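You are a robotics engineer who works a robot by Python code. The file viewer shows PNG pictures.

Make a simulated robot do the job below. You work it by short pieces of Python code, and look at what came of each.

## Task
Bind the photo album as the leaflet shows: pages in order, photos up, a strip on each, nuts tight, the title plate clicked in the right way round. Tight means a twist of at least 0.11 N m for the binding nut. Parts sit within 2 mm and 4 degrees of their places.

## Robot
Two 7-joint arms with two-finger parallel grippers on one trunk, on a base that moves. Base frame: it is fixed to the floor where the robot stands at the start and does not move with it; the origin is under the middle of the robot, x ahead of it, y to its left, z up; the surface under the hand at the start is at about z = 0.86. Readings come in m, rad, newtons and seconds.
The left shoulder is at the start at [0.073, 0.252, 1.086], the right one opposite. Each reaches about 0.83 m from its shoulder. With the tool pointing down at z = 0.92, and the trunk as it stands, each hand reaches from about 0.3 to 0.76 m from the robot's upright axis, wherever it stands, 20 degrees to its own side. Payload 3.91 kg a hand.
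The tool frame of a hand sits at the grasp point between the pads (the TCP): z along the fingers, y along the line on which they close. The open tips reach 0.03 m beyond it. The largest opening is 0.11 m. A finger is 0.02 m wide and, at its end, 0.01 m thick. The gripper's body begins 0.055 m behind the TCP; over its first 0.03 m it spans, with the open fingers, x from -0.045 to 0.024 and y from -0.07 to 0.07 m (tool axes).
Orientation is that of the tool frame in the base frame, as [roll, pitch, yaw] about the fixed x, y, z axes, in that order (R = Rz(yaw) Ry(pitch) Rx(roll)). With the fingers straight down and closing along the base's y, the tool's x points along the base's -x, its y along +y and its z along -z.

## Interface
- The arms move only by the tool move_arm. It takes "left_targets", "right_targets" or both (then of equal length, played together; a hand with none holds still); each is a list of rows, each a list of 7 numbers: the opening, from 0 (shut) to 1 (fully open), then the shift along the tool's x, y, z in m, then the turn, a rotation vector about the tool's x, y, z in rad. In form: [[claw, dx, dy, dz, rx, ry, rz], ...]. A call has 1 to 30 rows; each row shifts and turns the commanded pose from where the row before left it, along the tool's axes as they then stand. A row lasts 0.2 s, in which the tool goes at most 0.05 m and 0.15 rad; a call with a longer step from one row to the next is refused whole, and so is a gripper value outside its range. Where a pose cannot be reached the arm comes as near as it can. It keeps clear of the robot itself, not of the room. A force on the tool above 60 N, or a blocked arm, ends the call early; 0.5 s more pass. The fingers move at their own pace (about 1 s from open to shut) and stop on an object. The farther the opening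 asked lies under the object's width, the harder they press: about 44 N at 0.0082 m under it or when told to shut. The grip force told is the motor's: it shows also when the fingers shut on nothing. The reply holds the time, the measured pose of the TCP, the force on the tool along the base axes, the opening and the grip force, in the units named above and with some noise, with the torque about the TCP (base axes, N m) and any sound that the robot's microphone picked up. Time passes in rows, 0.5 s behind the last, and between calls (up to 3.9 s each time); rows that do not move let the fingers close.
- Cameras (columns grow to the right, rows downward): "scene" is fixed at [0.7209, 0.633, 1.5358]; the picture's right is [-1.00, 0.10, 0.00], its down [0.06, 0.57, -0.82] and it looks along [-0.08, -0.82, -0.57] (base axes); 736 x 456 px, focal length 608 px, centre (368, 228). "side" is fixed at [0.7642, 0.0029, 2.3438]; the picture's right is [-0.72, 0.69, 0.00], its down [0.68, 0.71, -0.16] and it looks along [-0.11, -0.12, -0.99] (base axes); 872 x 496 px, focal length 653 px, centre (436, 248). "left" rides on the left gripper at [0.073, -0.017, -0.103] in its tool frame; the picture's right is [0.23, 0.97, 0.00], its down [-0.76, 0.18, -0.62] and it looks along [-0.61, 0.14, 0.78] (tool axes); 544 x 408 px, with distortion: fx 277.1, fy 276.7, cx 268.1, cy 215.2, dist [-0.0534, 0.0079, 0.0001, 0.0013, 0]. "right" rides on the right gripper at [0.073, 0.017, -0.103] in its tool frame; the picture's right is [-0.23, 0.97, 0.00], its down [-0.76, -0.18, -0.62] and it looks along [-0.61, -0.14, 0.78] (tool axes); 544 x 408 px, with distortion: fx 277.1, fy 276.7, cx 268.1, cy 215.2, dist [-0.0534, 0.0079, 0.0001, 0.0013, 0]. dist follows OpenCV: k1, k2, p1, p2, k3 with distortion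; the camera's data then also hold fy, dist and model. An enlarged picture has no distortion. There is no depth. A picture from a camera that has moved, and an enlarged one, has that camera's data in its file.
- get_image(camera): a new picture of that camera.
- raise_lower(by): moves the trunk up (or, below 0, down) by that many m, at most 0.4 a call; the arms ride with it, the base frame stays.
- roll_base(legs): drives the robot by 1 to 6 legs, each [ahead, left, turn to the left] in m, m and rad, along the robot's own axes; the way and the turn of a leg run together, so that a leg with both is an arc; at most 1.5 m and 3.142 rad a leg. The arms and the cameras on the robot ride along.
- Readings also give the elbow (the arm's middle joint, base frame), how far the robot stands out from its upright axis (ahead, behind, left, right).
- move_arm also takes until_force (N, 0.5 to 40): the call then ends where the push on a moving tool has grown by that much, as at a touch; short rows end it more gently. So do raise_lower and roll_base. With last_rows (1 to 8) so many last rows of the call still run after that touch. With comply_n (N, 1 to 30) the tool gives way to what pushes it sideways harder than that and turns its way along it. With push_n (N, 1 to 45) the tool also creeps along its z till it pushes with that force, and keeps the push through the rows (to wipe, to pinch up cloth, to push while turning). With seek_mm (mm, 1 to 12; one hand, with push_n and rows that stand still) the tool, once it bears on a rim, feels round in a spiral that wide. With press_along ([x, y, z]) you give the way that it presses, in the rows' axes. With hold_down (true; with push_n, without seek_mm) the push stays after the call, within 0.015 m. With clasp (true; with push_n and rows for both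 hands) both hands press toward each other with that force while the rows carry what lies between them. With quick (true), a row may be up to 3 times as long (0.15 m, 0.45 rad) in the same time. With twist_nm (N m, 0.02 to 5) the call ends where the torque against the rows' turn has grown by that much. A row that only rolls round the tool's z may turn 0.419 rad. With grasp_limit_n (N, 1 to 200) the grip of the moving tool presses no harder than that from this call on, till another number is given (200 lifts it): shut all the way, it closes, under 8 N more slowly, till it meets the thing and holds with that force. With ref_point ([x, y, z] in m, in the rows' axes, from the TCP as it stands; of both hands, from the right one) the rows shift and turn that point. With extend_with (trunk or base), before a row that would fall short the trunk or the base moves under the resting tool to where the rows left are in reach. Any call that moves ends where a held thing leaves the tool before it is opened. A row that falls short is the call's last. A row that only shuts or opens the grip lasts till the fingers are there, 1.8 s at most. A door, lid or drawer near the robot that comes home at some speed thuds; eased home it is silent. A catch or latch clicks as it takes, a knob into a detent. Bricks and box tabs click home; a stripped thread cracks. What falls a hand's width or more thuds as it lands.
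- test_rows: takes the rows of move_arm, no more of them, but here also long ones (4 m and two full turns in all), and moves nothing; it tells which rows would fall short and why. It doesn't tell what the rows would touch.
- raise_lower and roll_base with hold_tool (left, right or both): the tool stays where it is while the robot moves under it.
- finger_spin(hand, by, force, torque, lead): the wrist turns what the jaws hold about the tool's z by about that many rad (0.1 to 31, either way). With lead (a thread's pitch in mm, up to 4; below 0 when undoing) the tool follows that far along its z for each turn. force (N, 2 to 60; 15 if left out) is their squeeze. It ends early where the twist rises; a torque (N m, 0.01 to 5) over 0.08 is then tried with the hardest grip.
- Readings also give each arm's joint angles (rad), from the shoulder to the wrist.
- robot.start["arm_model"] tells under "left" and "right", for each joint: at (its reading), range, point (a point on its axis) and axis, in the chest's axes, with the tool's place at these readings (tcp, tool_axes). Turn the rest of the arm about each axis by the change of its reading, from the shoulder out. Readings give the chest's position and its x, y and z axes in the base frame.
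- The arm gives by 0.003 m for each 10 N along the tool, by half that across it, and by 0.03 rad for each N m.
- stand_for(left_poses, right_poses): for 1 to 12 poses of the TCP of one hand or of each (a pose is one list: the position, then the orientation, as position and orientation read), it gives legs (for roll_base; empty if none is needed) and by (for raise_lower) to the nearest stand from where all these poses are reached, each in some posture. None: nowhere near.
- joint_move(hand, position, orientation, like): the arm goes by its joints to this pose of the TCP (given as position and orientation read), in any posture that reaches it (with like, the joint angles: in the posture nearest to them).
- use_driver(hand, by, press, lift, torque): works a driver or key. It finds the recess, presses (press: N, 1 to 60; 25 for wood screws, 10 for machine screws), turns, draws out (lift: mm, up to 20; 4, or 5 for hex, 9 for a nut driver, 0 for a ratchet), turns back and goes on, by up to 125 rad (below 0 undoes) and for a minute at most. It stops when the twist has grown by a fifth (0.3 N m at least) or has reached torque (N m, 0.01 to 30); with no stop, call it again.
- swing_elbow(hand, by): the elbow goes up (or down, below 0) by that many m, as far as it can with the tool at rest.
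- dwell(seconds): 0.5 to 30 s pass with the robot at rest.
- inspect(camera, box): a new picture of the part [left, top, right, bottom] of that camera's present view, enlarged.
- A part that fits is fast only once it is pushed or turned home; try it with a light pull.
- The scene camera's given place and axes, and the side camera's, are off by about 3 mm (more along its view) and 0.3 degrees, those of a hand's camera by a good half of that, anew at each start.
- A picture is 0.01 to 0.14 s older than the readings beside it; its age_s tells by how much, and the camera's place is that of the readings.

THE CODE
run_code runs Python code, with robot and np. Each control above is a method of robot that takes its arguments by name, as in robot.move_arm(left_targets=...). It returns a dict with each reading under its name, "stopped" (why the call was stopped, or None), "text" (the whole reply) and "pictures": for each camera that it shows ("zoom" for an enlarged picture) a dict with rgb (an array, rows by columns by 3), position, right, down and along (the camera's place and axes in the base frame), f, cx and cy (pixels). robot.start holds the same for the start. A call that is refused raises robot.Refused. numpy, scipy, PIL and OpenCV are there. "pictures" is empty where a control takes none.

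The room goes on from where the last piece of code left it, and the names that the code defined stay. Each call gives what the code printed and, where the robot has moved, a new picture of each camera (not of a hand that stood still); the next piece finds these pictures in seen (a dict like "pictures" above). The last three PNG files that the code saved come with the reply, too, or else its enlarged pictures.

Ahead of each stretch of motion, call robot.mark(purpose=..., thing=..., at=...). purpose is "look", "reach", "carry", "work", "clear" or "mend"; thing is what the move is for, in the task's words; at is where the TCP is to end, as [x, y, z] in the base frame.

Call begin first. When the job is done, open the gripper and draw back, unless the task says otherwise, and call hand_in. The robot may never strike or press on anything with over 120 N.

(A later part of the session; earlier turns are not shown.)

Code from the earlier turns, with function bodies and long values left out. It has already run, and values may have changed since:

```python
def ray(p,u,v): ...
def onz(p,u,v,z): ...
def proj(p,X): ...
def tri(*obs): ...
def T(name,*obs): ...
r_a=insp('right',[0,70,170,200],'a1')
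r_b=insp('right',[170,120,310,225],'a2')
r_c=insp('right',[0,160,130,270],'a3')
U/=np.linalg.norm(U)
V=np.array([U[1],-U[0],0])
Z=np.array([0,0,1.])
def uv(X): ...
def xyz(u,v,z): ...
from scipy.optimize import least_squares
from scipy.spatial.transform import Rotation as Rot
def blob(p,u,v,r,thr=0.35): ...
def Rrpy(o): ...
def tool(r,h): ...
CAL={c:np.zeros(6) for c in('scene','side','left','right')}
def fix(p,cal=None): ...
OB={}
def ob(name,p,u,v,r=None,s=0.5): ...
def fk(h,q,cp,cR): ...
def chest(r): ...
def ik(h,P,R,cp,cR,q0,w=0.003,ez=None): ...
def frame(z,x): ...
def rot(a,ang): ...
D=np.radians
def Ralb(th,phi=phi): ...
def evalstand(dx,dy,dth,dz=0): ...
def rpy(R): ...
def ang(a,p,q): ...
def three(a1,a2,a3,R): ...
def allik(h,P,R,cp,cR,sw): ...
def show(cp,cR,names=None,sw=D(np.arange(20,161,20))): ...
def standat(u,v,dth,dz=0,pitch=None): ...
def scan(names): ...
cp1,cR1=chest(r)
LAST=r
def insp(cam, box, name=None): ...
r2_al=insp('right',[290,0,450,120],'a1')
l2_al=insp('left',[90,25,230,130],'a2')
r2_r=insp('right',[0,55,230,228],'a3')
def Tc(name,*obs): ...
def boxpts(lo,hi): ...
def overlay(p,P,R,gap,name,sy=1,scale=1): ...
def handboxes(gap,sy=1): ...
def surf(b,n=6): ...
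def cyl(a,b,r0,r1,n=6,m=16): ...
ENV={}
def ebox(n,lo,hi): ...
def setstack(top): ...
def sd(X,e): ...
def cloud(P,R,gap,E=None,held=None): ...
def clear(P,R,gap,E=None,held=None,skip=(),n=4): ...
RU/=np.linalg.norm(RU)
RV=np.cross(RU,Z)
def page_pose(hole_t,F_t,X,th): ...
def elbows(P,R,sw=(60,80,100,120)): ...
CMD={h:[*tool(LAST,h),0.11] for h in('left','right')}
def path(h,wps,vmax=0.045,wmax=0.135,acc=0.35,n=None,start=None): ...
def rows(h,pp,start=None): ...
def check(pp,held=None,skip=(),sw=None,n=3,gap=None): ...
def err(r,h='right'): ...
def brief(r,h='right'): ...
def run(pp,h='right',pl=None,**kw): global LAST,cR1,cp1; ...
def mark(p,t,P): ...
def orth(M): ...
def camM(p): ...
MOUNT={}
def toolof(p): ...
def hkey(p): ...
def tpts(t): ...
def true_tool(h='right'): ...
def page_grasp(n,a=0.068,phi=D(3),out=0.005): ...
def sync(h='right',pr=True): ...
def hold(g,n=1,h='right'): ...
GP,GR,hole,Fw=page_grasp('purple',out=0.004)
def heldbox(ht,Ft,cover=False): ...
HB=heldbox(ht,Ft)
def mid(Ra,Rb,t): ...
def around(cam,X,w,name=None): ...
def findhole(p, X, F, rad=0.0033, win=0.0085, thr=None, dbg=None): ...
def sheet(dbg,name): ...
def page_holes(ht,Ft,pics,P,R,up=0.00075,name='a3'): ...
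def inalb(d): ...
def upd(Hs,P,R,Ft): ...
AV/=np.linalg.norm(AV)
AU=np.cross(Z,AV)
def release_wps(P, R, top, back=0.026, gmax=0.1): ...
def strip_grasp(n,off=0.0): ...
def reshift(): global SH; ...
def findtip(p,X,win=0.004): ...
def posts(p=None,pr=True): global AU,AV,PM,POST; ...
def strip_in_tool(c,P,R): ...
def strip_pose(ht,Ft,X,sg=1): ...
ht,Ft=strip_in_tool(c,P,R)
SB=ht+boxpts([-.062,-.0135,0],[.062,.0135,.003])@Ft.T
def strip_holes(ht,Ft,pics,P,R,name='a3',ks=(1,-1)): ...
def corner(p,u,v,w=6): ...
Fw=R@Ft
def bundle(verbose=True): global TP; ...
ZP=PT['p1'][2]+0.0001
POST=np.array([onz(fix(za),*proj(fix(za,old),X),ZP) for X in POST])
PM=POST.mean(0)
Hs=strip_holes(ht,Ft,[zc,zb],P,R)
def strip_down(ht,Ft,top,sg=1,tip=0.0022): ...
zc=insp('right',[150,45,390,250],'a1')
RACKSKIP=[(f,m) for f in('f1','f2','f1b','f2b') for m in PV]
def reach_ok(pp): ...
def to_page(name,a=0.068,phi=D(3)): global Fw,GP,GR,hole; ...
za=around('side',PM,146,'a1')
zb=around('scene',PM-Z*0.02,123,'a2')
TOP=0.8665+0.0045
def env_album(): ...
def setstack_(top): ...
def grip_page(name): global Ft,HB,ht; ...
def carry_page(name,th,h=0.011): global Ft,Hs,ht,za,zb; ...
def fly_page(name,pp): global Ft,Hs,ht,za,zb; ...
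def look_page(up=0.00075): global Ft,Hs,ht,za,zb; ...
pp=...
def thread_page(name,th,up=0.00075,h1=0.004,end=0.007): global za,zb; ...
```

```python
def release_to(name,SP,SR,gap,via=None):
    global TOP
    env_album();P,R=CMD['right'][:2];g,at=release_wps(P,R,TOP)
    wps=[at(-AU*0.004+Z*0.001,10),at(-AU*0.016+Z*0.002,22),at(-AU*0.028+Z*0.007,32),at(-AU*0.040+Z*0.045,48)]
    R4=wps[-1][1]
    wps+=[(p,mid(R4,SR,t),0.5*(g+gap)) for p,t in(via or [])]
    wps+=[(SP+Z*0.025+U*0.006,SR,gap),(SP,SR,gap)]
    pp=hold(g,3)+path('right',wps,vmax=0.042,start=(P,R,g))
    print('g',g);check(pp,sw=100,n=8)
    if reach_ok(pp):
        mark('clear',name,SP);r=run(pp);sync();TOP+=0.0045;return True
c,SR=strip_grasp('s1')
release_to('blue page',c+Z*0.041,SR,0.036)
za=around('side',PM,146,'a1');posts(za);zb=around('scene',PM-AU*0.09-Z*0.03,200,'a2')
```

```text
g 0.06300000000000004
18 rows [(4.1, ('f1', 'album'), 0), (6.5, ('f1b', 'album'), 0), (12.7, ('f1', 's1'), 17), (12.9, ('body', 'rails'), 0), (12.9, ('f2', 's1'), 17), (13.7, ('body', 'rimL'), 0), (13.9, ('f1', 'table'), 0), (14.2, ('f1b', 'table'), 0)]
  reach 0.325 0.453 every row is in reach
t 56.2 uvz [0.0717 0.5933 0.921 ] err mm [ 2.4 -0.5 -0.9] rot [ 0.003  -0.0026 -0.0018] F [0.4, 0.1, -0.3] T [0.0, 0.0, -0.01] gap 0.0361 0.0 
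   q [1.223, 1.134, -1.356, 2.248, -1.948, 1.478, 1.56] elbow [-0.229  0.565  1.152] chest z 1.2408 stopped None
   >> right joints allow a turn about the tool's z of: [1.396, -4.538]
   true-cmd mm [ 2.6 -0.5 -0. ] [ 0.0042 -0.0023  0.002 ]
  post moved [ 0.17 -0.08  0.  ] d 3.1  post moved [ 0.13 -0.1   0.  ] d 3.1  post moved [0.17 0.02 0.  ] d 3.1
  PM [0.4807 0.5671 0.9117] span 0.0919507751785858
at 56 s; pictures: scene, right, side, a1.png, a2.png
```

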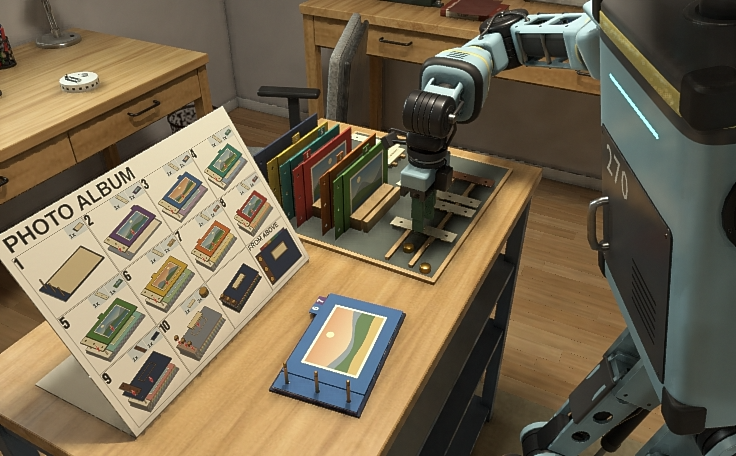

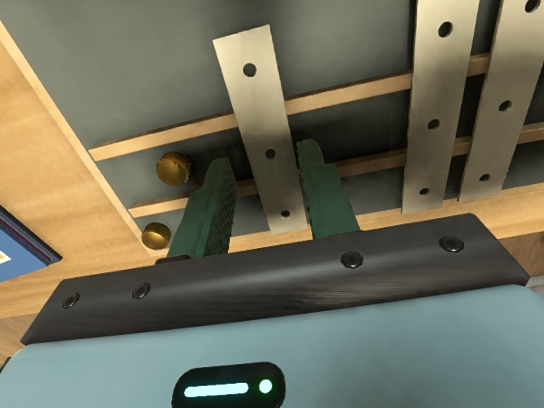

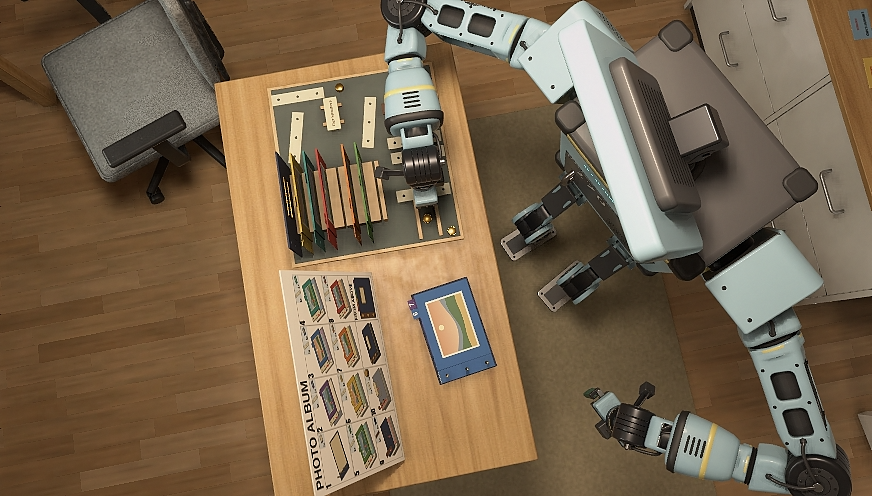

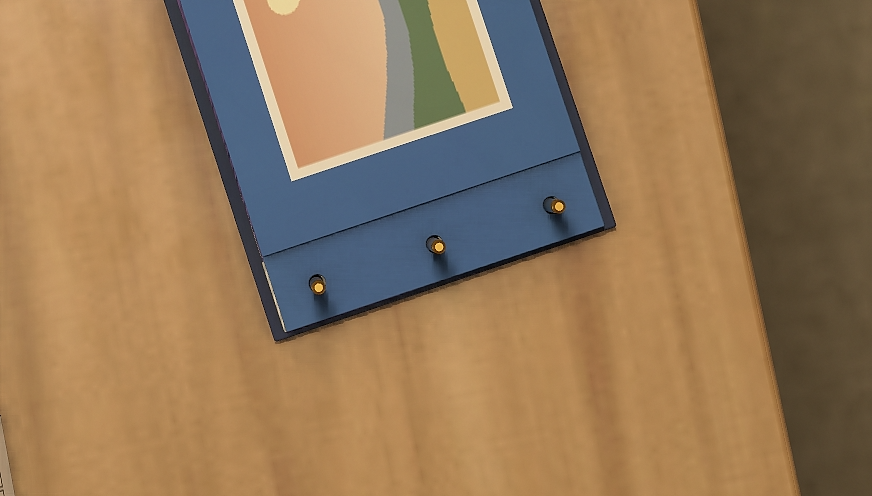

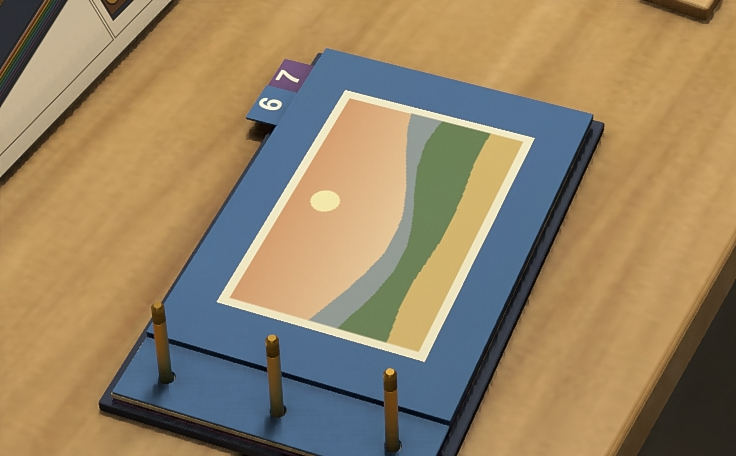

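```python
def grip_strip(c,SR,gap,depth=0.0045,uf=6,label='cream strip'):
    global ht,Ft,SB
    SP=c+Z*(0.0295-depth)
    pp=path('right',[(c+Z*0.0335,SR,gap),(SP,SR,gap)],vmax=0.005,acc=0.6)
    mark('reach',label,SP);r=run(pp,until_force=uf);P,R=sync()
    if r['stopped']:return False
    r=run(hold(0.0));P,R=sync()
    ht,Ft=strip_in_tool(c,P,R);SB=ht+boxpts([-.062,-.0135,0],[.062,.0135,.003])@Ft.T;print('  in tool',ht)
    return 0.023<r['right_finger_gap']<0.03
def look_strip():
    global Hs,zc,zb,ht,Ft
    P,R=sync();zc=insp('right',[150,45,390,250],'a1');zb=around('scene',PM,123,'a2')
    Fw=R@Ft;M=np.array([P+R@ht+Fw[:,0]*0.046*k for k in(1,-1)]);print('  model',inalb(M-POST[[0,2]]).tolist())
    Hs=strip_holes(ht,Ft,[zc,zb],P,R);print('  seen',inalb(Hs-POST[[0,2]]).tolist());return M
def carry_strip(name,via=None,label='cream strip',sg=1):
    env_album();P,R=CMD['right'][:2];ENV.pop(name,None)
    HP_,HR_=strip_pose(ht,Ft,PM+Z*0.009,sg)
    wps=[(P+Z*0.025,R,0)]+[(p,mid(R,HR_,t),0) for p,t in(via or [(P+Z*0.06+U*0.08,0.2)])]+[(HP_+Z*0.04-U*0.05,HR_,0),(HP_+Z*0.018-U*0.003,HR_,0),(HP_,HR_,0)]
    pp=path('right',wps,vmax=0.047)
    check(pp[1:],held=SB,sw=105,gap=0.026,n=6)
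    if reach_ok(pp):
        mark('carry',label,HP_);run(pp);return look_strip()
if grip_strip(c,SR,0.034): M=carry_strip('s1')
```

```text
t 57.7 uvz [0.0688 0.5941 0.906 ] err mm [-0.5  0.3  0.1] rot [-0.004   0.0026  0.0002] F [0.2, -0.1, 0.0] T [0.03, -0.01, 0.0] gap 0.0349 0.1 
   q [1.223, 1.14, -1.407, 2.232, -1.986, 1.429, 1.557] elbow [-0.233  0.557  1.149] chest z 1.2402 stopped None
   >> right joints allow a turn about the tool's z of: [1.396, -4.538]
   true-cmd mm [-0.8  1.9 -0.3] [-0.0041  0.0018  0.0017]
t 58.2 uvz [0.0686 0.594  0.906 ] err mm [ 0.2 -1.7  0.4] rot [ 0.0001  0.0008 -0.0014] F [-0.3, -0.2, 0.3] T [0.0, -0.03, 0.02] gap 0.0256 43.8 
   q [1.223, 1.14, -1.405, 2.232, -1.986, 1.429, 1.557] elbow [-0.233  0.557  1.149] chest z 1.2402 stopped None
   >> right joints allow a turn about the tool's z of: [1.396, -4.538]
   true-cmd mm [-0.1 -0.1 -0. ] [-0.     -0.0001 -0.0001]
  in tool [-0.0019  0.      0.0247]
11 rows [(6.0, ('held', 'posts'), 10), (11.1, ('f1', 'posts'), 10), (11.1, ('f2', 'posts'), 10), (33.4, ('f1b', 'posts'), 10), (33.4, ('f2b', 'posts'), 10), (34.2, ('held', 'rack'), 0)]
  reach 0.327 0.587 every row is in reach
t 61.0 uvz [0.4813 0.57   0.9443] err mm [ 0.3  1.1 -1.1] rot [ 0.0037 -0.0032  0.0012] F [-0.1, -0.4, -0.6] T [-0.02, -0.02, 0.03] gap 0.0256 43.9 
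   q [1.504, -0.159, -1.436, 1.007, -1.916, 1.567, 1.454] elbow [0.173 0.55  1.144] chest z 1.2406 stopped None
   >> right joints allow a turn about the tool's z of: [1.571, -4.363]
   true-cmd mm [ 1.4 -0.6  0.7] [ 0.0008 -0.0041  0.0015]
  model [[1.44, -0.35, 9.63], [1.31, -0.4, 9.75]]
     right d 6.16 res 0.04 n 48 [0.1 1.5]     scene d 6.45 res 0.03 n 48 [0.1 2.4]  vs model [0.3 1.8 0.6] ray miss 0.34
     right d 6.33 res 0.08 n 40 [0.3 1.7]     scene d 6.32 res 0.04 n 37 [0.3 2.4]  vs model [0.4 2.2 0.4] ray miss 0.15
  seen [[1.46, 1.51, 10.18], [1.38, 1.85, 10.15]]
at 61 s; pictures: scene, right, side, a1.png, a2.png, a3.png
```

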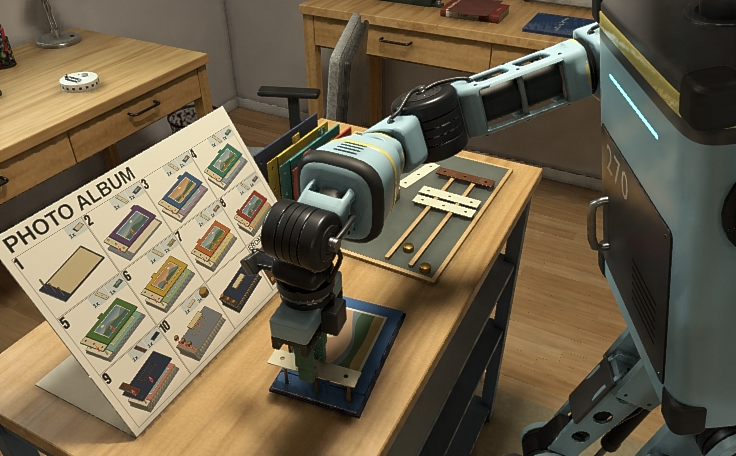

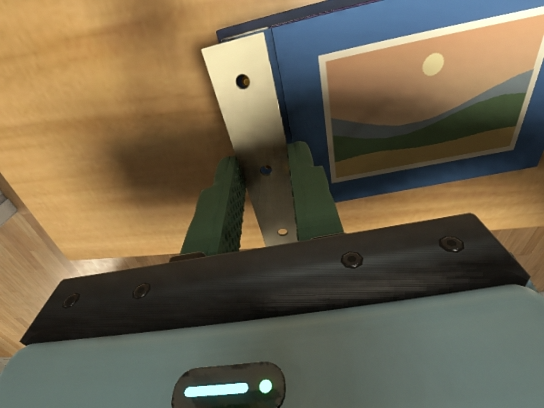

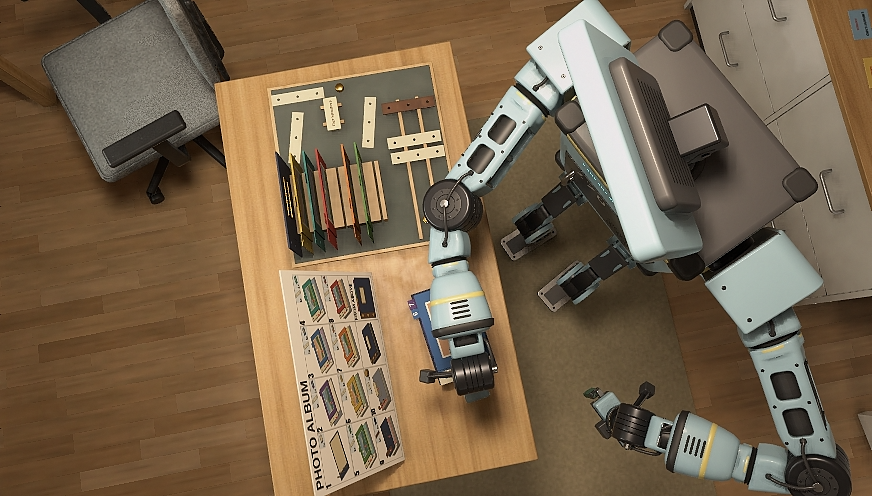

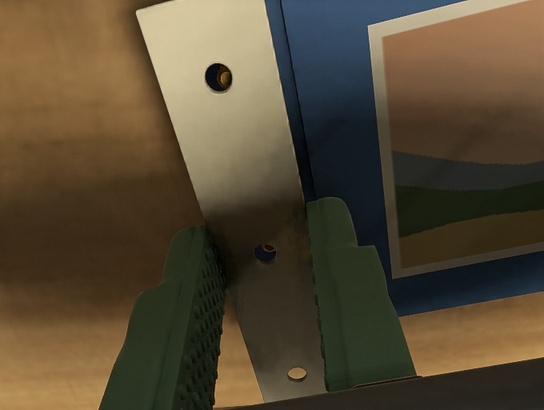

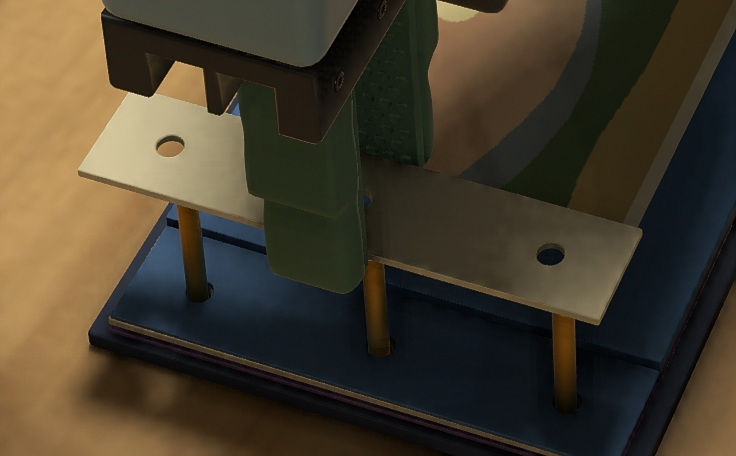

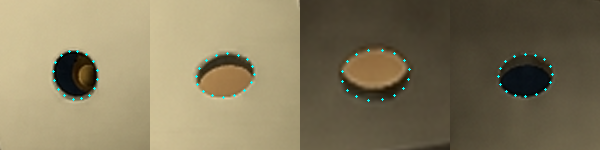

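```python
DAT=[([-0.1003,0.7788,0.9977],(1.5,0.2,0.9),[1.227,1.347,-1.665,1.059,0.255,1.461,-2.19]),
([-0.0398,0.7782,0.935],(-0.7,1.75,-0.1),[1.124,1.19,-1.639,1.011,0.288,1.372,-2.293]),
([-0.0417,0.7793,0.9347],(1.3,1.3,0.5),[1.124,1.189,-1.639,1.011,0.288,1.372,-2.293]),
([-0.0804,0.6939,0.9407],(0.8,1.0,-0.2),[1.576,1.407,-2.328,1.37,0.469,1.349,-2.557]),
([-0.0415,0.6958,0.9385],(0.3,1.1,0.2),[1.398,1.391,-2.082,1.435,0.424,1.236,-2.52]),
([0.2961,0.5957,0.9793],(0.1,0.7,1.2),[1.304,0.925,-1.607,1.92,-0.342,0.251,-0.155]),
([0.2959,0.5968,0.9659],(0.7,0.6,0.7),[1.258,0.913,-1.585,1.892,-0.344,0.255,-0.183]),
([0.2942,0.597,0.9224],(2.4,-0.7,0.3),[1.117,0.866,-1.508,1.791,-0.346,0.307,-0.281]),
([0.2911,0.5997,0.9679],(0.1,1.3,0.5),[1.419,0.915,-1.798,1.887,0.25,0.284,-0.73]),
([0.2933,0.6015,0.9605],(0.6,0.3,-0.7),[1.414,0.894,-1.819,1.852,0.319,0.309,-0.801]),
([0.2934,0.6009,0.9213],(-1.7,0.6,1.0),[1.312,0.855,-1.784,1.763,0.305,0.353,-0.855]),
([-0.1031,0.5953,0.9231],(0.7,0,0.7),[1.97,1.714,-2.189,2.278,-1.885,1.258,1.072]),
([-0.1026,0.593,0.903],(-0.2,-0.6,1.6),[1.932,1.689,-2.225,2.262,-1.93,1.187,1.103]),
([0.0717,0.5933,0.921],(0.2,0,0.9),[1.223,1.134,-1.356,2.248,-1.948,1.478,1.56]),
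([0.0688,0.5941,0.906],(-0.3,1.6,-0.4),[1.223,1.14,-1.407,2.232,-1.986,1.429,1.557]),
([0.4837,0.562,0.9458],(-0.4,0.9,0.4),[1.707,-0.169,-1.789,1.026,-1.546,1.347,1.504]),
([0.4791,0.5668,0.9008],(1.7,0.4,2.2),[1.63,-0.188,-1.831,0.958,-1.583,1.293,1.473]),
([0.4813,0.57,0.9443],(1.1,-1.7,1.8),[1.504,-0.159,-1.436,1.007,-1.916,1.567,1.454])]
print(cp1,cR1)
for a,b,q in DAT:
    F=uv(fk('right',q,cp1,cR1)[0]);print(np.round((np.array(a)-F)*1000,1),np.round((np.array(a)-F)*1000+b,1))
```

```text
[0.2506 0.0497 1.2406] [[ 0.964   0.1421  0.2249]
 [-0.1383  0.9899 -0.0324]
 [-0.2272  0.0002  0.9738]]
[-0.7  0.3  4.1] [0.8 0.5 5. ]
[ 1.8 -0.8  4.3] [1.1 0.9 4.2]
[-0.7  0.4  4.1] [0.6 1.7 4.6]
[-0.9 -1.8 -1.5] [-0.1 -0.8 -1.7]
[-0.2 -0.4  0.3] [0.1 0.7 0.5]
[-0.1 -0.6  0.6] [0.  0.1 1.8]
[-0.  -0.9  1.6] [ 0.7 -0.3  2.3]
[-1.2 -0.2  1. ] [ 1.2 -0.9  1.3]
[-0.  -0.8 -0.4] [0.1 0.5 0.1]
[ 0.  -0.9  2.4] [ 0.6 -0.6  1.7]
[ 0.2 -0.6  0.2] [-1.5 -0.   1.2]
[0.4 0.2 4. ] [1.1 0.2 4.7]
[0.1 0.5 2.3] [-0.1 -0.1  3.9]
[-0.2 -0.6  0.5] [ 0.  -0.6  1.4]
[ 0.4 -0.8  0.7] [0.1 0.8 0.3]
[ 0.4 -1.2  2.6] [ 0.  -0.3  3. ]
[-0.4  0.3  2.3] [1.3 0.7 4.5]
[-0.3 -0.1  1. ] [ 0.8 -1.8  2.8]
at 61 s; pictures: none, as the robot has not moved
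```

```python
POSE_SD=np.array([.00065]*3+[.002]*3)
for n in OB: OB[n]=[(p,u,v,s/(3 if (p is r_a or p is r_b or p is r_c or p is r2_al or p is r2_r or p is l2_al) else 1)) for p,u,v,s in OB[n]]
old=dict(CAL);PT=bundle();print();reshift()
dz=PT['p1'][2]+0.0001-ZP;ZP+=dz;TOP+=dz
POST=np.array([onz(fix(za),*proj(fix(za,old),X),ZP) for X in POST]);PM=POST.mean(0);posts(za);ZA=za
def fused(h='right'):
    Pc,Rc=true_tool(h);Pr,Rr=tool(LAST,h);Pr=Pr+xyz(.0005,.0005,.00065)
    Pf=fk(h,LAST[h+'_joint angles'],CP,cR1)[0]+xyz(.0004,.00005,0)
    P=(Pc+Pr+Pf)/3;P[2]=(Pc[2]+Pr[2])/2
    return P,mid(Rc,Rr,0.5)
CP=np.array([0.2498,0.0505,1.2413]);CP[:2]=cp1[:2]
def sync(h='right',pr=True,gain=0.8):
    P,R=fused(h)
    if pr:print('   est-cmd mm',np.round(uv(P-CMD[h][0])*1000,1),np.round(uv(Rot.from_matrix(R@CMD[h][1].T).as_rotvec()),4))
    CMD[h][0]=CMD[h][0]+gain*(P-CMD[h][0]);CMD[h][1]=mid(CMD[h][1],R,gain);return CMD[h][0],CMD[h][1]
def photo_corners(p,z):
    out=[]
    for k in(1,-1):
        X=PM-AU*0.0383+AV*0.0436*k;X[2]=z;w=proj(fix(p),X);w=corner(p,*w,w=8);w=corner(p,*w,w=4);out.append(onz(fix(p),*w,z))
    return np.array(out)
def fit_strip(ht,Ft,P,R,zc,zb,ref=None,name='a3'):
    Fw=R@Ft;dbg=[];O=[]
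    for k in(1,-1):
        X=P+R@ht+Fw[:,0]*0.046*k
        for p in(zc,zb):
            f=findhole(p,X,Fw[:,:2],win=0.007,dbg=dbg)
            if f and abs(f[2]-0.0032)<0.0003 and f[4]>25:O.append((k,p,np.array(f[:2]),0.8 if (p is zb or k==1) else 1.5))
            else:print('  poor hole',k,p['cam'],f)
    C=[]
    if ref is not None:
        rp=insp('right',[200,0,400,200])
        for X in ref:
            w0=proj(fix(rp),X);w=corner(rp,*w0,w=9);w=corner(rp,*w,w=4);C.append((X,np.array(w)))
            if np.hypot(*(w-w0))>9:C.pop();print('  poor corner')
    c0,M0=MOUNT['right'];cal=CAL['right']
    def hand(p,P_,R_):
        q=dict(p);M=R_@M0;q['position']=P_+R_@c0;q['right'],q['down'],q['along']=M.T;return fix(q)
    fb=fix(zb)
    def holes(x):
        P_=P+x[:3];R_=Rot.from_rotvec(x[3:6]).as_matrix()@R;h_=ht+x[6:9];a=Ft[:,0]+np.array([0,x[9],x[10]])
        return P_,R_,{k:P_+R_@(h_+a*0.046*k) for k in(1,-1)}
    def res(x):
        P_,R_,Hh=holes(x);r=list(x/np.array([.0005]*3+[.002]*3+[.003,.0003,.0008,.005,.012]))
        for k,p,w,s in O:r+=list((proj(fb if p is zb else hand(p,P_,R_),Hh[k])-w)/s)
        for X,w in C:r+=list((proj(hand(rp,P_,R_),X)-w)/1.0)
        return np.array(r)
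    o=least_squares(res,np.zeros(11),x_scale=0.001);sheet(dbg,name);Hh=holes(o.x)[2]
    print('  fit',np.round(o.x*1000,1),'res',np.round(o.fun[11:],1));return np.array([Hh[1],Hh[-1]])
def look_strip(gain=0.8,ref=True):
    global Hs,zc,zb,ht,Ft
    P,R=sync(gain=gain);zc=insp('right',[150,45,390,250],'a1');zb=around('scene',PM,123,'a2')
    Hs=fit_strip(ht,Ft,P,R,zc,zb,photo_corners(ZA,TOP) if ref is True else ref);print('  seen',inalb(Hs-POST[[0,2]]).tolist())
    ht,Ft=upd(np.array([Hs[0],Hs.mean(0),Hs[1]]),P,R,Ft)
print(inalb(photo_corners(ZA,TOP)-PM))
look_strip()
```

```text
[('top_green', 'right', array([-0.7,  1.6])), ('top_orange', 'right', array([-1.7,  1.1]))]
left [ 0.01 -0.14  0.09 -1.41 -0.24  0.04]
right [ 0.48 -0.6  -0.07 -0.59 -1.3   1.11]
right [ 0.14 -0.52  0.03 -0.26 -0.08 -0.51]
right [-0.61  0.1  -0.06  0.3  -1.27  0.6 ]
right [-0.14  0.31 -0.21  0.71  1.02 -1.17]
right [-0.07  0.7   0.28  0.16  0.79 -0.02]
rms 0.3647461123332588 1.8815628338739019
{'scene': array([-0.0021,  0.0031, -0.0016, -0.0028, -0.0012,  0.0019]), 'side': array([ 0.0001,  0.0021, -0.0049, -0.0016,  0.0022,  0.0014]), 'left': array([-0.001 ,  0.0003, -0.002 , -0.0002, -0.0015, -0.0011]), 'right': array([ 0.0012,  0.0031, -0.0012, -0.0002,  0.0018, -0.0017])} [ 0.0232  0.0253  0.046  -0.0646  0.0242  0.0065 -0.0888]
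s1_1 [0.0692 0.5936 0.8803]; s2_1 [-0.0223  0.5912  0.8803]; s3_1 [-0.0597  0.5937  0.8803]; s4_1 [-0.1027  0.5937  0.8803]; br_1 [-0.1458  0.5937  0.882 ]; s5_1 [-0.1228  0.6914  0.8723]; s6_1 [-0.2145  0.8488  0.8723]; p0 [0.4884 0.6116 0.9113]; p1 [0.4816 0.5662 0.9113]; p2 [0.4749 0.5207 0.9113]; pa0 [0.302  0.6566 0.8663]; pa1 [0.2829 0.5331 0.8663]; pa2 [0.457  0.5067 0.8663]; pa3 [0.4757 0.6301 0.8663]; top_blue [-0.0367  0.6966  0.9947]; top_green [-0.037   0.7244  0.9947]; top_orange [-0.0371  0.7524  0.9947]; top_purple [-0.0371  0.7802  0.9947]; top_red [-0.0372  0.8083  0.9947]; top_teal [-0.037   0.8361  0.9947]; top_yellow [-0.0371  0.8642  0.9947]; top_cover [-0.0419  0.8922  1.0043]; ph0 [0.4504 0.6144 0.8706]; ph1 [0.4371 0.5284 0.8706]; hs0 [0.4909 0.6091 0.9218]; hs1 [0.4773 0.518  0.922 ]; 
SH [0.0022 0.0024 0.001 ]
  post moved [ 0. -0.  0.] d 3.1  post moved [-0. -0.  0.] d 3.1  post moved [-0. -0.  0.] d 3.1
  PM [0.4807 0.5667 0.9114] span 0.09191315871547923
[[-38.68  42.92 -36.22]
 [-38.42 -44.07 -36.22]]
   est-cmd mm [-0.3  1.3 -0.6] [ 0.0015  0.0005 -0.0001]
  poor corner
  fit [-0.   0.   0.1 -0.   0.3 -0.2  1.3  0.1  0.4  1.5 -1.8] res [-0.3 -0.2  0.1 -0.1  0.2  0.5  0.2  0.1  0.3  0.3]
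  seen [[0.82, 2.32, 9.16], [0.91, 2.24, 9.25]]
at 61 s; pictures: a1.png, a2.png, a3.png
```

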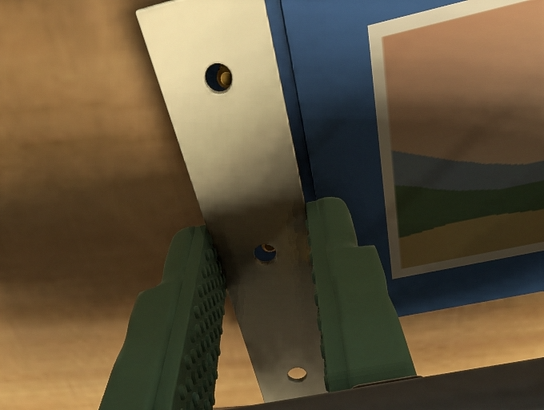

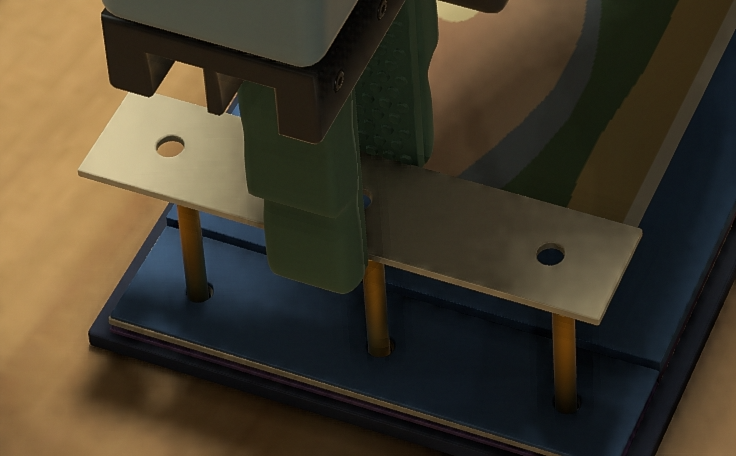

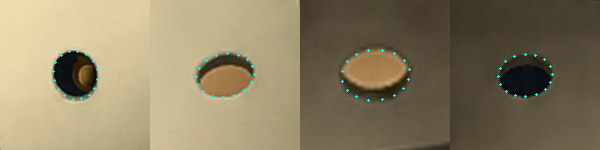

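```python
def thread_strip(label='cream strip',sg=1,tip=0.0022):
    global zc,zb
    pp=strip_down(ht,Ft,TOP,sg,tip);mark('carry',label,pp[-1][0])
    r=run(pp,until_force=5);sync(gain=0.5)
    zc=insp('right',[150,45,390,250],'a1');zb=around('scene',PM-Z*0.015,123,'a2');return not r['stopped']
thread_strip()
```

```text
t 63.3 uvz [0.4802 0.5666 0.9062] err mm [-0.7 -0.7 -0.7] rot [-0.0064  0.0004 -0.0001] F [-0.1, 0.0, 0.0] T [-0.01, 0.0, -0.03] gap 0.0256 44.2 
   q [1.449, -0.166, -1.475, 0.974, -1.953, 1.499, 1.443] elbow [0.176 0.543 1.125] chest z 1.2406 stopped None
   >> right joints allow a turn about the tool's z of: [1.571, -4.363]
   est-cmd mm [-0.3 -0.4 -0.1] [-0.0061  0.0006  0.0001]
at 63 s; pictures: scene, right, side, a1.png, a2.png
```

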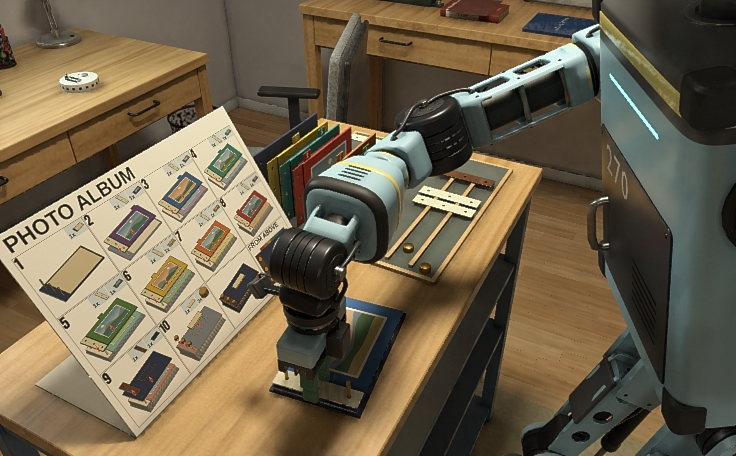

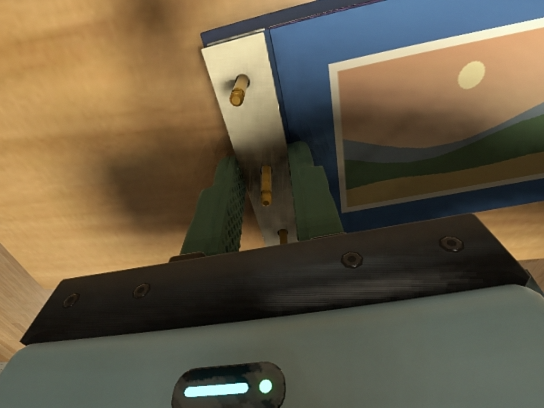

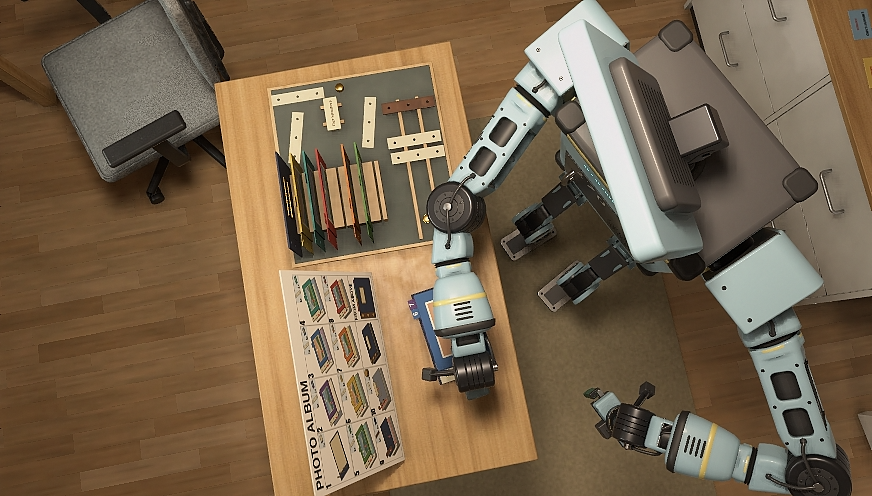

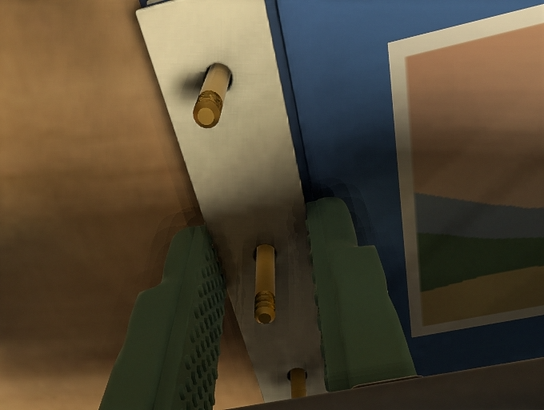

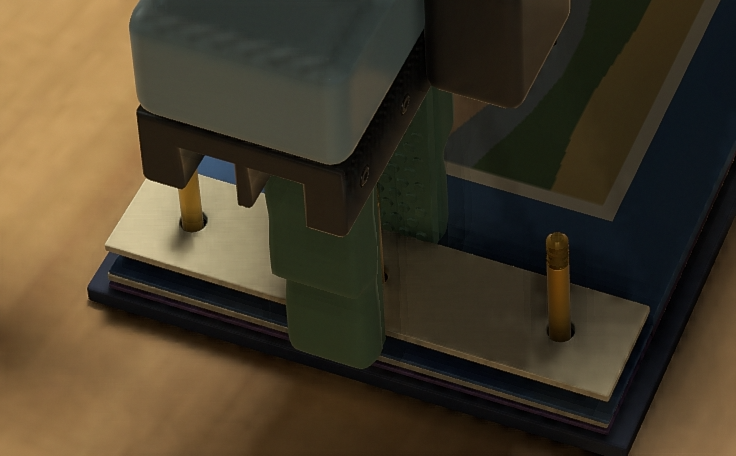

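```python
def to_page(name,a=0.068,phi=D(3),zpre=0.008,go=True):
    global GP,GR,hole,Fw
    P,R=CMD['right'][:2];GP,GR,hole,Fw=page_grasp(name,a=a,phi=phi,out=0.004);v=uv(GP)[1]
    up=P.copy();up[2]=max(ZP+0.03+0.008,P[2]+0.02)
    wps=[(up,R,0.036),(xyz(0.29,0.63+0.15*(v-0.7),1.05),mid(R,GR,0.3),0.03),(xyz(0.0,0.69+0.75*(v-0.7),1.07),mid(R,GR,0.8),0.02),(GP-RU*0.05+Z*0.075,mid(R,GR,0.99),0.015),(GP-RU*0.038+Z*zpre,GR,0.015)]
    pp=hold(0.036,1)+path('right',wps,vmax=0.047,wmax=0.14,start=(P,R,0.036))
    check(pp[3:],sw=105,n=6)
    if reach_ok(pp) and reach_ok(pp+path('right',[(GP,GR,0.015)],start=pp[-1])) and go:
        mark('reach',name+' page' if name!='cover' else 'cover',GP);r=run(pp);sync();return True
ok=to_page('teal',a=0.066,phi=D(10),zpre=0.028)
if ok:
    za=around('side',PM,146,'a1');zb=around('scene',PM-Z*0.02,123,'a2');posts(za)
```

```text
17 rows [(11.6, ('f1', 'teal'), 16), (11.8, ('f2', 'teal'), 16), (12.9, ('f2', 'red'), 16), (13.5, ('f1', 'yellow'), 16), (21.0, ('f1', 'green'), 7), (25.5, ('f1', 'orange'), 8)]
  reach 0.362 0.624 every row is in reach
  reach 0.362 0.624 every row is in reach
t 68.4 uvz [-0.0824  0.8324  0.9634] err mm [-3.3 -3.6  0.4] rot [-0.0034  0.0018 -0.0032] F [0.0, 0.7, -1.3] T [0.02, 0.0, 0.0] gap 0.0147 0.1 
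   q [1.014, 1.082, -1.101, 0.674, -0.194, 1.527, -1.99] elbow [-0.23   0.554  1.123] chest z 1.2428 stopped None
   >> right joints allow a turn about the tool's z of: [5.061, -1.047]
   est-cmd mm [-2.3 -2.2  0.9] [-0.0043  0.001  -0.0037]
  post moved [-0.05 -0.46  0.  ] d 3.1  post moved [-0.12 -0.51  0.  ] d 3.1  post moved [-0.16 -0.54  0.  ] d 3.1
  PM [0.4805 0.5662 0.9114] span 0.0919973712354333
at 68 s; pictures: scene, right, side, a1.png, a2.png
```

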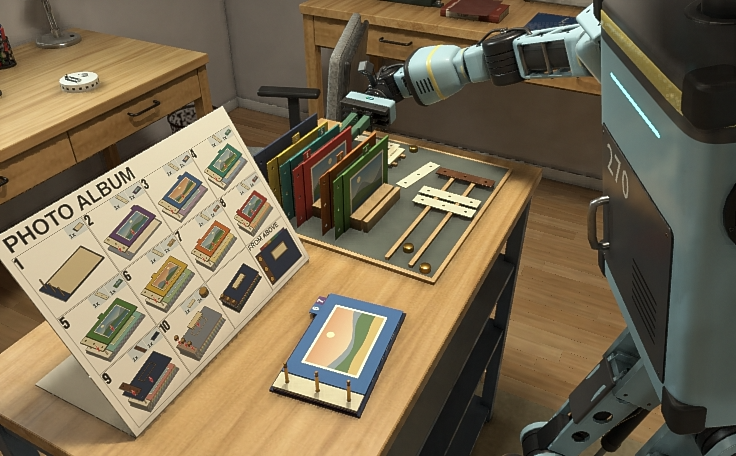

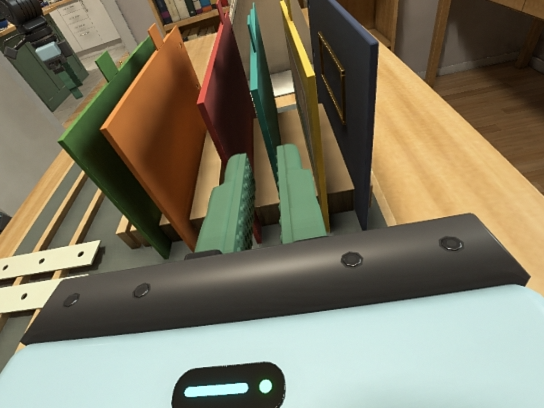

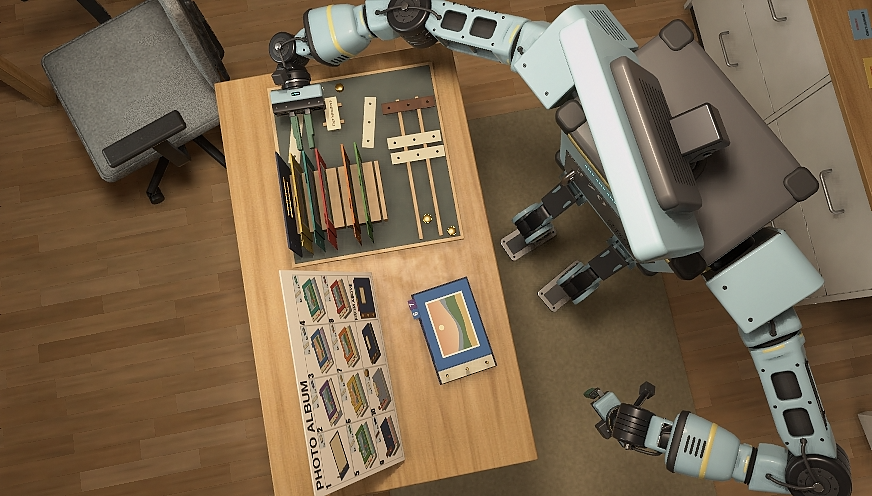

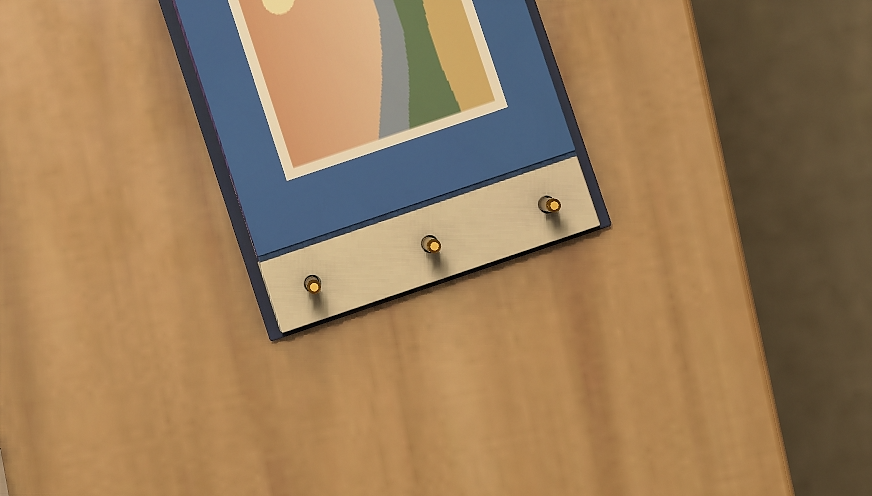

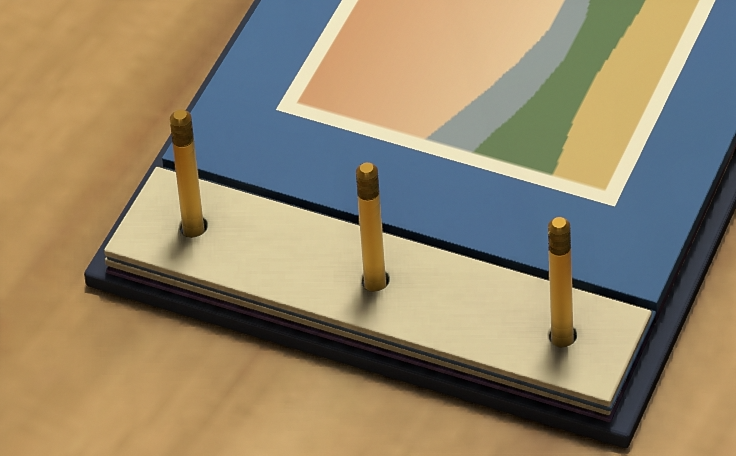

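```python
def grip_page(name):
    global ht,Ft,HB
    dz=CMD['right'][0][2]-GP[2]
    pp=path('right',[(GP-RU*0.024+Z*dz*0.55,GR,0.015),(GP,GR,0.015)],vmax=0.016,acc=0.5)
    mark('reach',name+' page' if name!='cover' else 'cover',GP);r=run(pp);P,R=sync(gain=0.6)
    if r['stopped'] or abs((P-GP)@RV)>0.0015: print('not lined up');return False
    r=run(hold(0.0))
    ht=R.T@(hole-P);ht[1]=0.0 if name=='cover' else 0.0008;Ft=R.T@Fw;Ft=frame([Ft[0,2],0,Ft[2,2]],[1,0,0]);HB=heldbox(ht,Ft,name=='cover')
    return 0.002<r['right_finger_gap']<0.005
def look_page(up=0.00075,gain=0.8):
    global Hs,za,zb,ht,Ft
    P,R=sync(gain=gain)
    za=around('side',PM,146,'a1');zb=around('scene',PM,123,'a2')
    Hs=page_holes(ht,Ft,[za,zb],P,R,up=up);print(inalb(Hs-POST));ht,Ft=upd(Hs,P,R,Ft)
if grip_page('teal'):
    pp=carry_page('teal',13);ok=reach_ok(pp)
```

```text
t 69.7 uvz [-0.0416  0.8336  0.932 ] err mm [-0.5 -2.5 -3. ] rot [ 0.0049 -0.0022 -0.0027] F [0.7, 0.2, -0.2] T [-0.01, 0.02, 0.03] gap 0.0147 0.0 
   q [0.997, 1.004, -1.101, 0.672, -0.211, 1.454, -2.011] elbow [-0.21   0.557  1.103] chest z 1.2428 stopped None
   >> right joints allow a turn about the tool's z of: [5.236, -1.047]
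   est-cmd mm [-0.2 -0.6 -2.1] [ 0.0044 -0.0026 -0.0032]
t 70.3 uvz [-0.0417  0.8355  0.933 ] err mm [-0.5 -0.3 -0.7] rot [-0.0007 -0.0007 -0.0026] F [2.7, -0.8, 0.1] T [-0.04, -0.11, -0.04] gap 0.0032 44.3 
   q [0.997, 1.004, -1.101, 0.67, -0.211, 1.454, -2.012] elbow [-0.209  0.558  1.103] chest z 1.2428 stopped None
   >> right joints allow a turn about the tool's z of: [5.236, -1.047]
19 rows [(12.2, ('held', 'posts'), 18), (20.7, ('cam', 'green'), 16), (20.7, ('wrist', 'green'), 18), (21.0, ('held', 'red'), 0), (22.8, ('fore', 'green'), 18), (23.0, ('held', 'yellow'), 0), (31.4, ('held', 'orange'), 6)]
  reach 0.376 0.618 every row is in reach
at 70 s; pictures: scene, right, side
```

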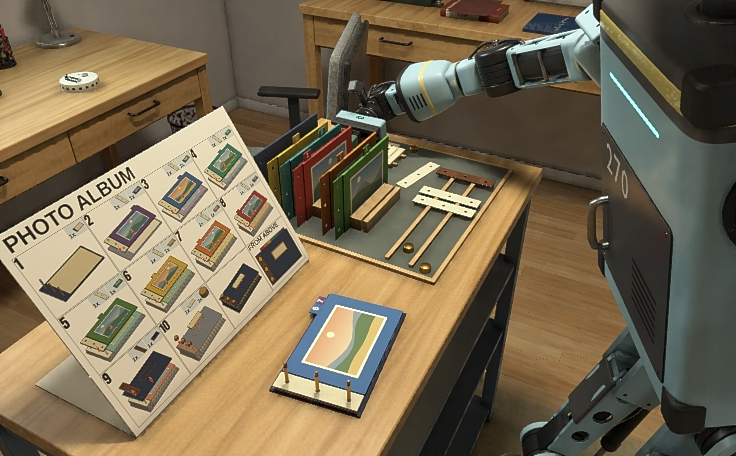

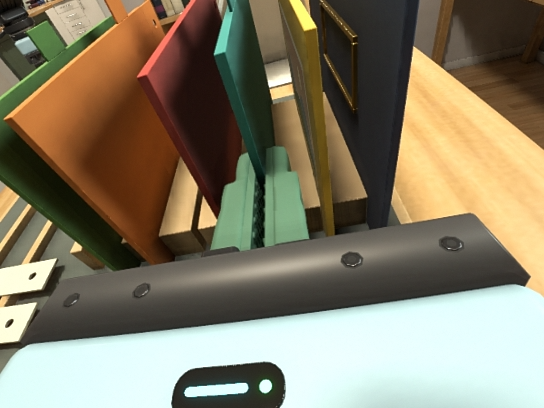

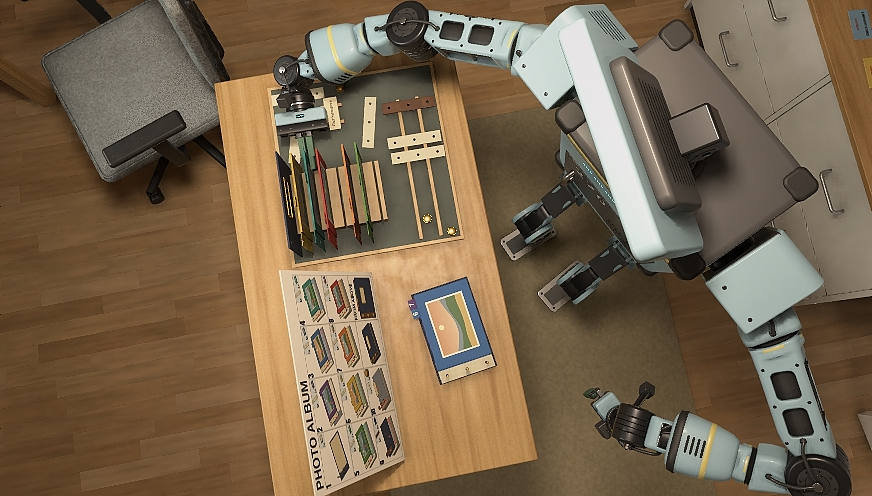

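```python
def thread_page(name,th,up=0.00075,h1=0.004,end=0.007):
    global za,zb
    label=name+' page' if name!='cover' else 'cover'
    X=PM.copy();X[2]=TOP+end
    mark('carry',label,page_pose(ht,Ft,X,D(th))[0])
    if np.abs(inalb(Hs-POST)[:,:2]).max()>0.9:
        r=run(path('right',[(*page_pose(ht,Ft,PM+Z*h1,D(th)),0)],vmax=0.006,acc=0.6));look_page(up,0.4)
        if np.abs(inalb(Hs-POST)[:,:2]).max()>1.5: print('still off');return False
    pp=path('right',[(*page_pose(ht,Ft,PM+Z*(h1-0.003),D(th)),0),(*page_pose(ht,Ft,X,D(th)),0)],vmax=0.005,acc=0.6)
    check(pp,sw=100,gap=0.004,n=4)
    r=run(pp,until_force=5);P,R=sync(gain=0.6)
    za=around('side',PM,146,'a1');zb=around('scene',PM-Z*0.015,123,'a2');return not r['stopped']
fly_page('teal',pp)
if np.abs(inalb(Hs-POST)[:,:2]).max()<5 and inalb(Hs-POST)[:,2].min()>5: thread_page('teal',13)
```

```text
t 74.5 uvz [0.293  0.5931 0.9668] err mm [ 0.4 -3.2 -0.3] rot [ 0.0041  0.001  -0.0003] F [-0.9, 0.2, -1.3] T [-0.03, -0.01, 0.01] gap 0.0032 44.2 
   q [1.107, 0.885, -1.37, 1.813, -0.555, 0.49, -0.024] elbow [-0.17   0.576  1.09 ] chest z 1.2404 stopped None
   >> right joints allow a turn about the tool's z of: [4.189, -3.491]
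   est-cmd mm [ 0.4 -2.8 -0.8] [0.0024 0.0006 0.0012]
     side d 6.26 res 0.03 n 48     scene d 6.57 res 0.04 n 48  vs model [ 0.1 -0.2  0.5] ray miss 0.12
     side d 6.29 res 0.03 n 48     scene d 6.42 res 0.03 n 48  vs model [ 0.1 -0.2  0.6] ray miss 0.12
     side d 6.27 res 0.03 n 48     scene d 6.40 res 0.04 n 48  vs model [ 0.1 -0.2  0.5] ray miss 0.11
[[ 0.83 -2.58 10.89]
 [ 0.79 -2.59 11.05]
 [ 0.68 -2.6  11.1 ]]
t 75.4 uvz [0.2919 0.5967 0.9603] err mm [-0.6  0.4  0.7] rot [ 0.002  -0.0003  0.0034] F [-0.7, -0.1, -1.5] T [-0.04, 0.04, 0.0] gap 0.0032 44.0 
   q [1.094, 0.878, -1.361, 1.791, -0.55, 0.508, -0.044] elbow [-0.167  0.576  1.088] chest z 1.2404 stopped None
   >> right joints allow a turn about the tool's z of: [4.189, -3.316]
   est-cmd mm [-0.7  1.   1.7] [0.0016 0.0001 0.0026]
     side d 6.25 res 0.03 n 48     scene d 6.54 res 0.04 n 48  vs model [0.1 1.  0.1] ray miss 0.06
     side d 6.29 res 0.06 n 48     scene d 6.40 res 0.04 n 48  vs model [0.1 1.  0.1] ray miss 0.05
     side d 6.20 res 0.02 n 48     scene d 6.38 res 0.05 n 48  vs model [0.1 1.  0.1] ray miss 0.03
[[-0.33  1.13  4.8 ]
 [-0.39  1.18  4.85]
 [-0.42  1.15  4.87]]
8 rows [(11.8, ('wrist', 'green'), 7), (17.8, ('body', 'rails'), 7), (18.0, ('fore', 'green'), 5), (18.3, ('body', 'rimL'), 7)]
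t 77.4 uvz [0.2933 0.5946 0.9262] err mm [ 0.9 -0.7 -0.1] rot [ 0.0022 -0.0003  0.0033] F [0.5, 0.3, 0.3] T [-0.07, 0.01, 0.01] gap 0.0032 44.1 
   q [1.016, 0.834, -1.333, 1.71, -0.541, 0.539, -0.127] elbow [-0.163  0.569  1.065] chest z 1.2404 stopped None
   >> right joints allow a turn about the tool's z of: [4.363, -3.316]
   est-cmd mm [0.5 0.6 0.1] [ 0.001  -0.0012  0.0027]
at 77 s; pictures: scene, right, side, a3.png, a1.png, a2.png
```

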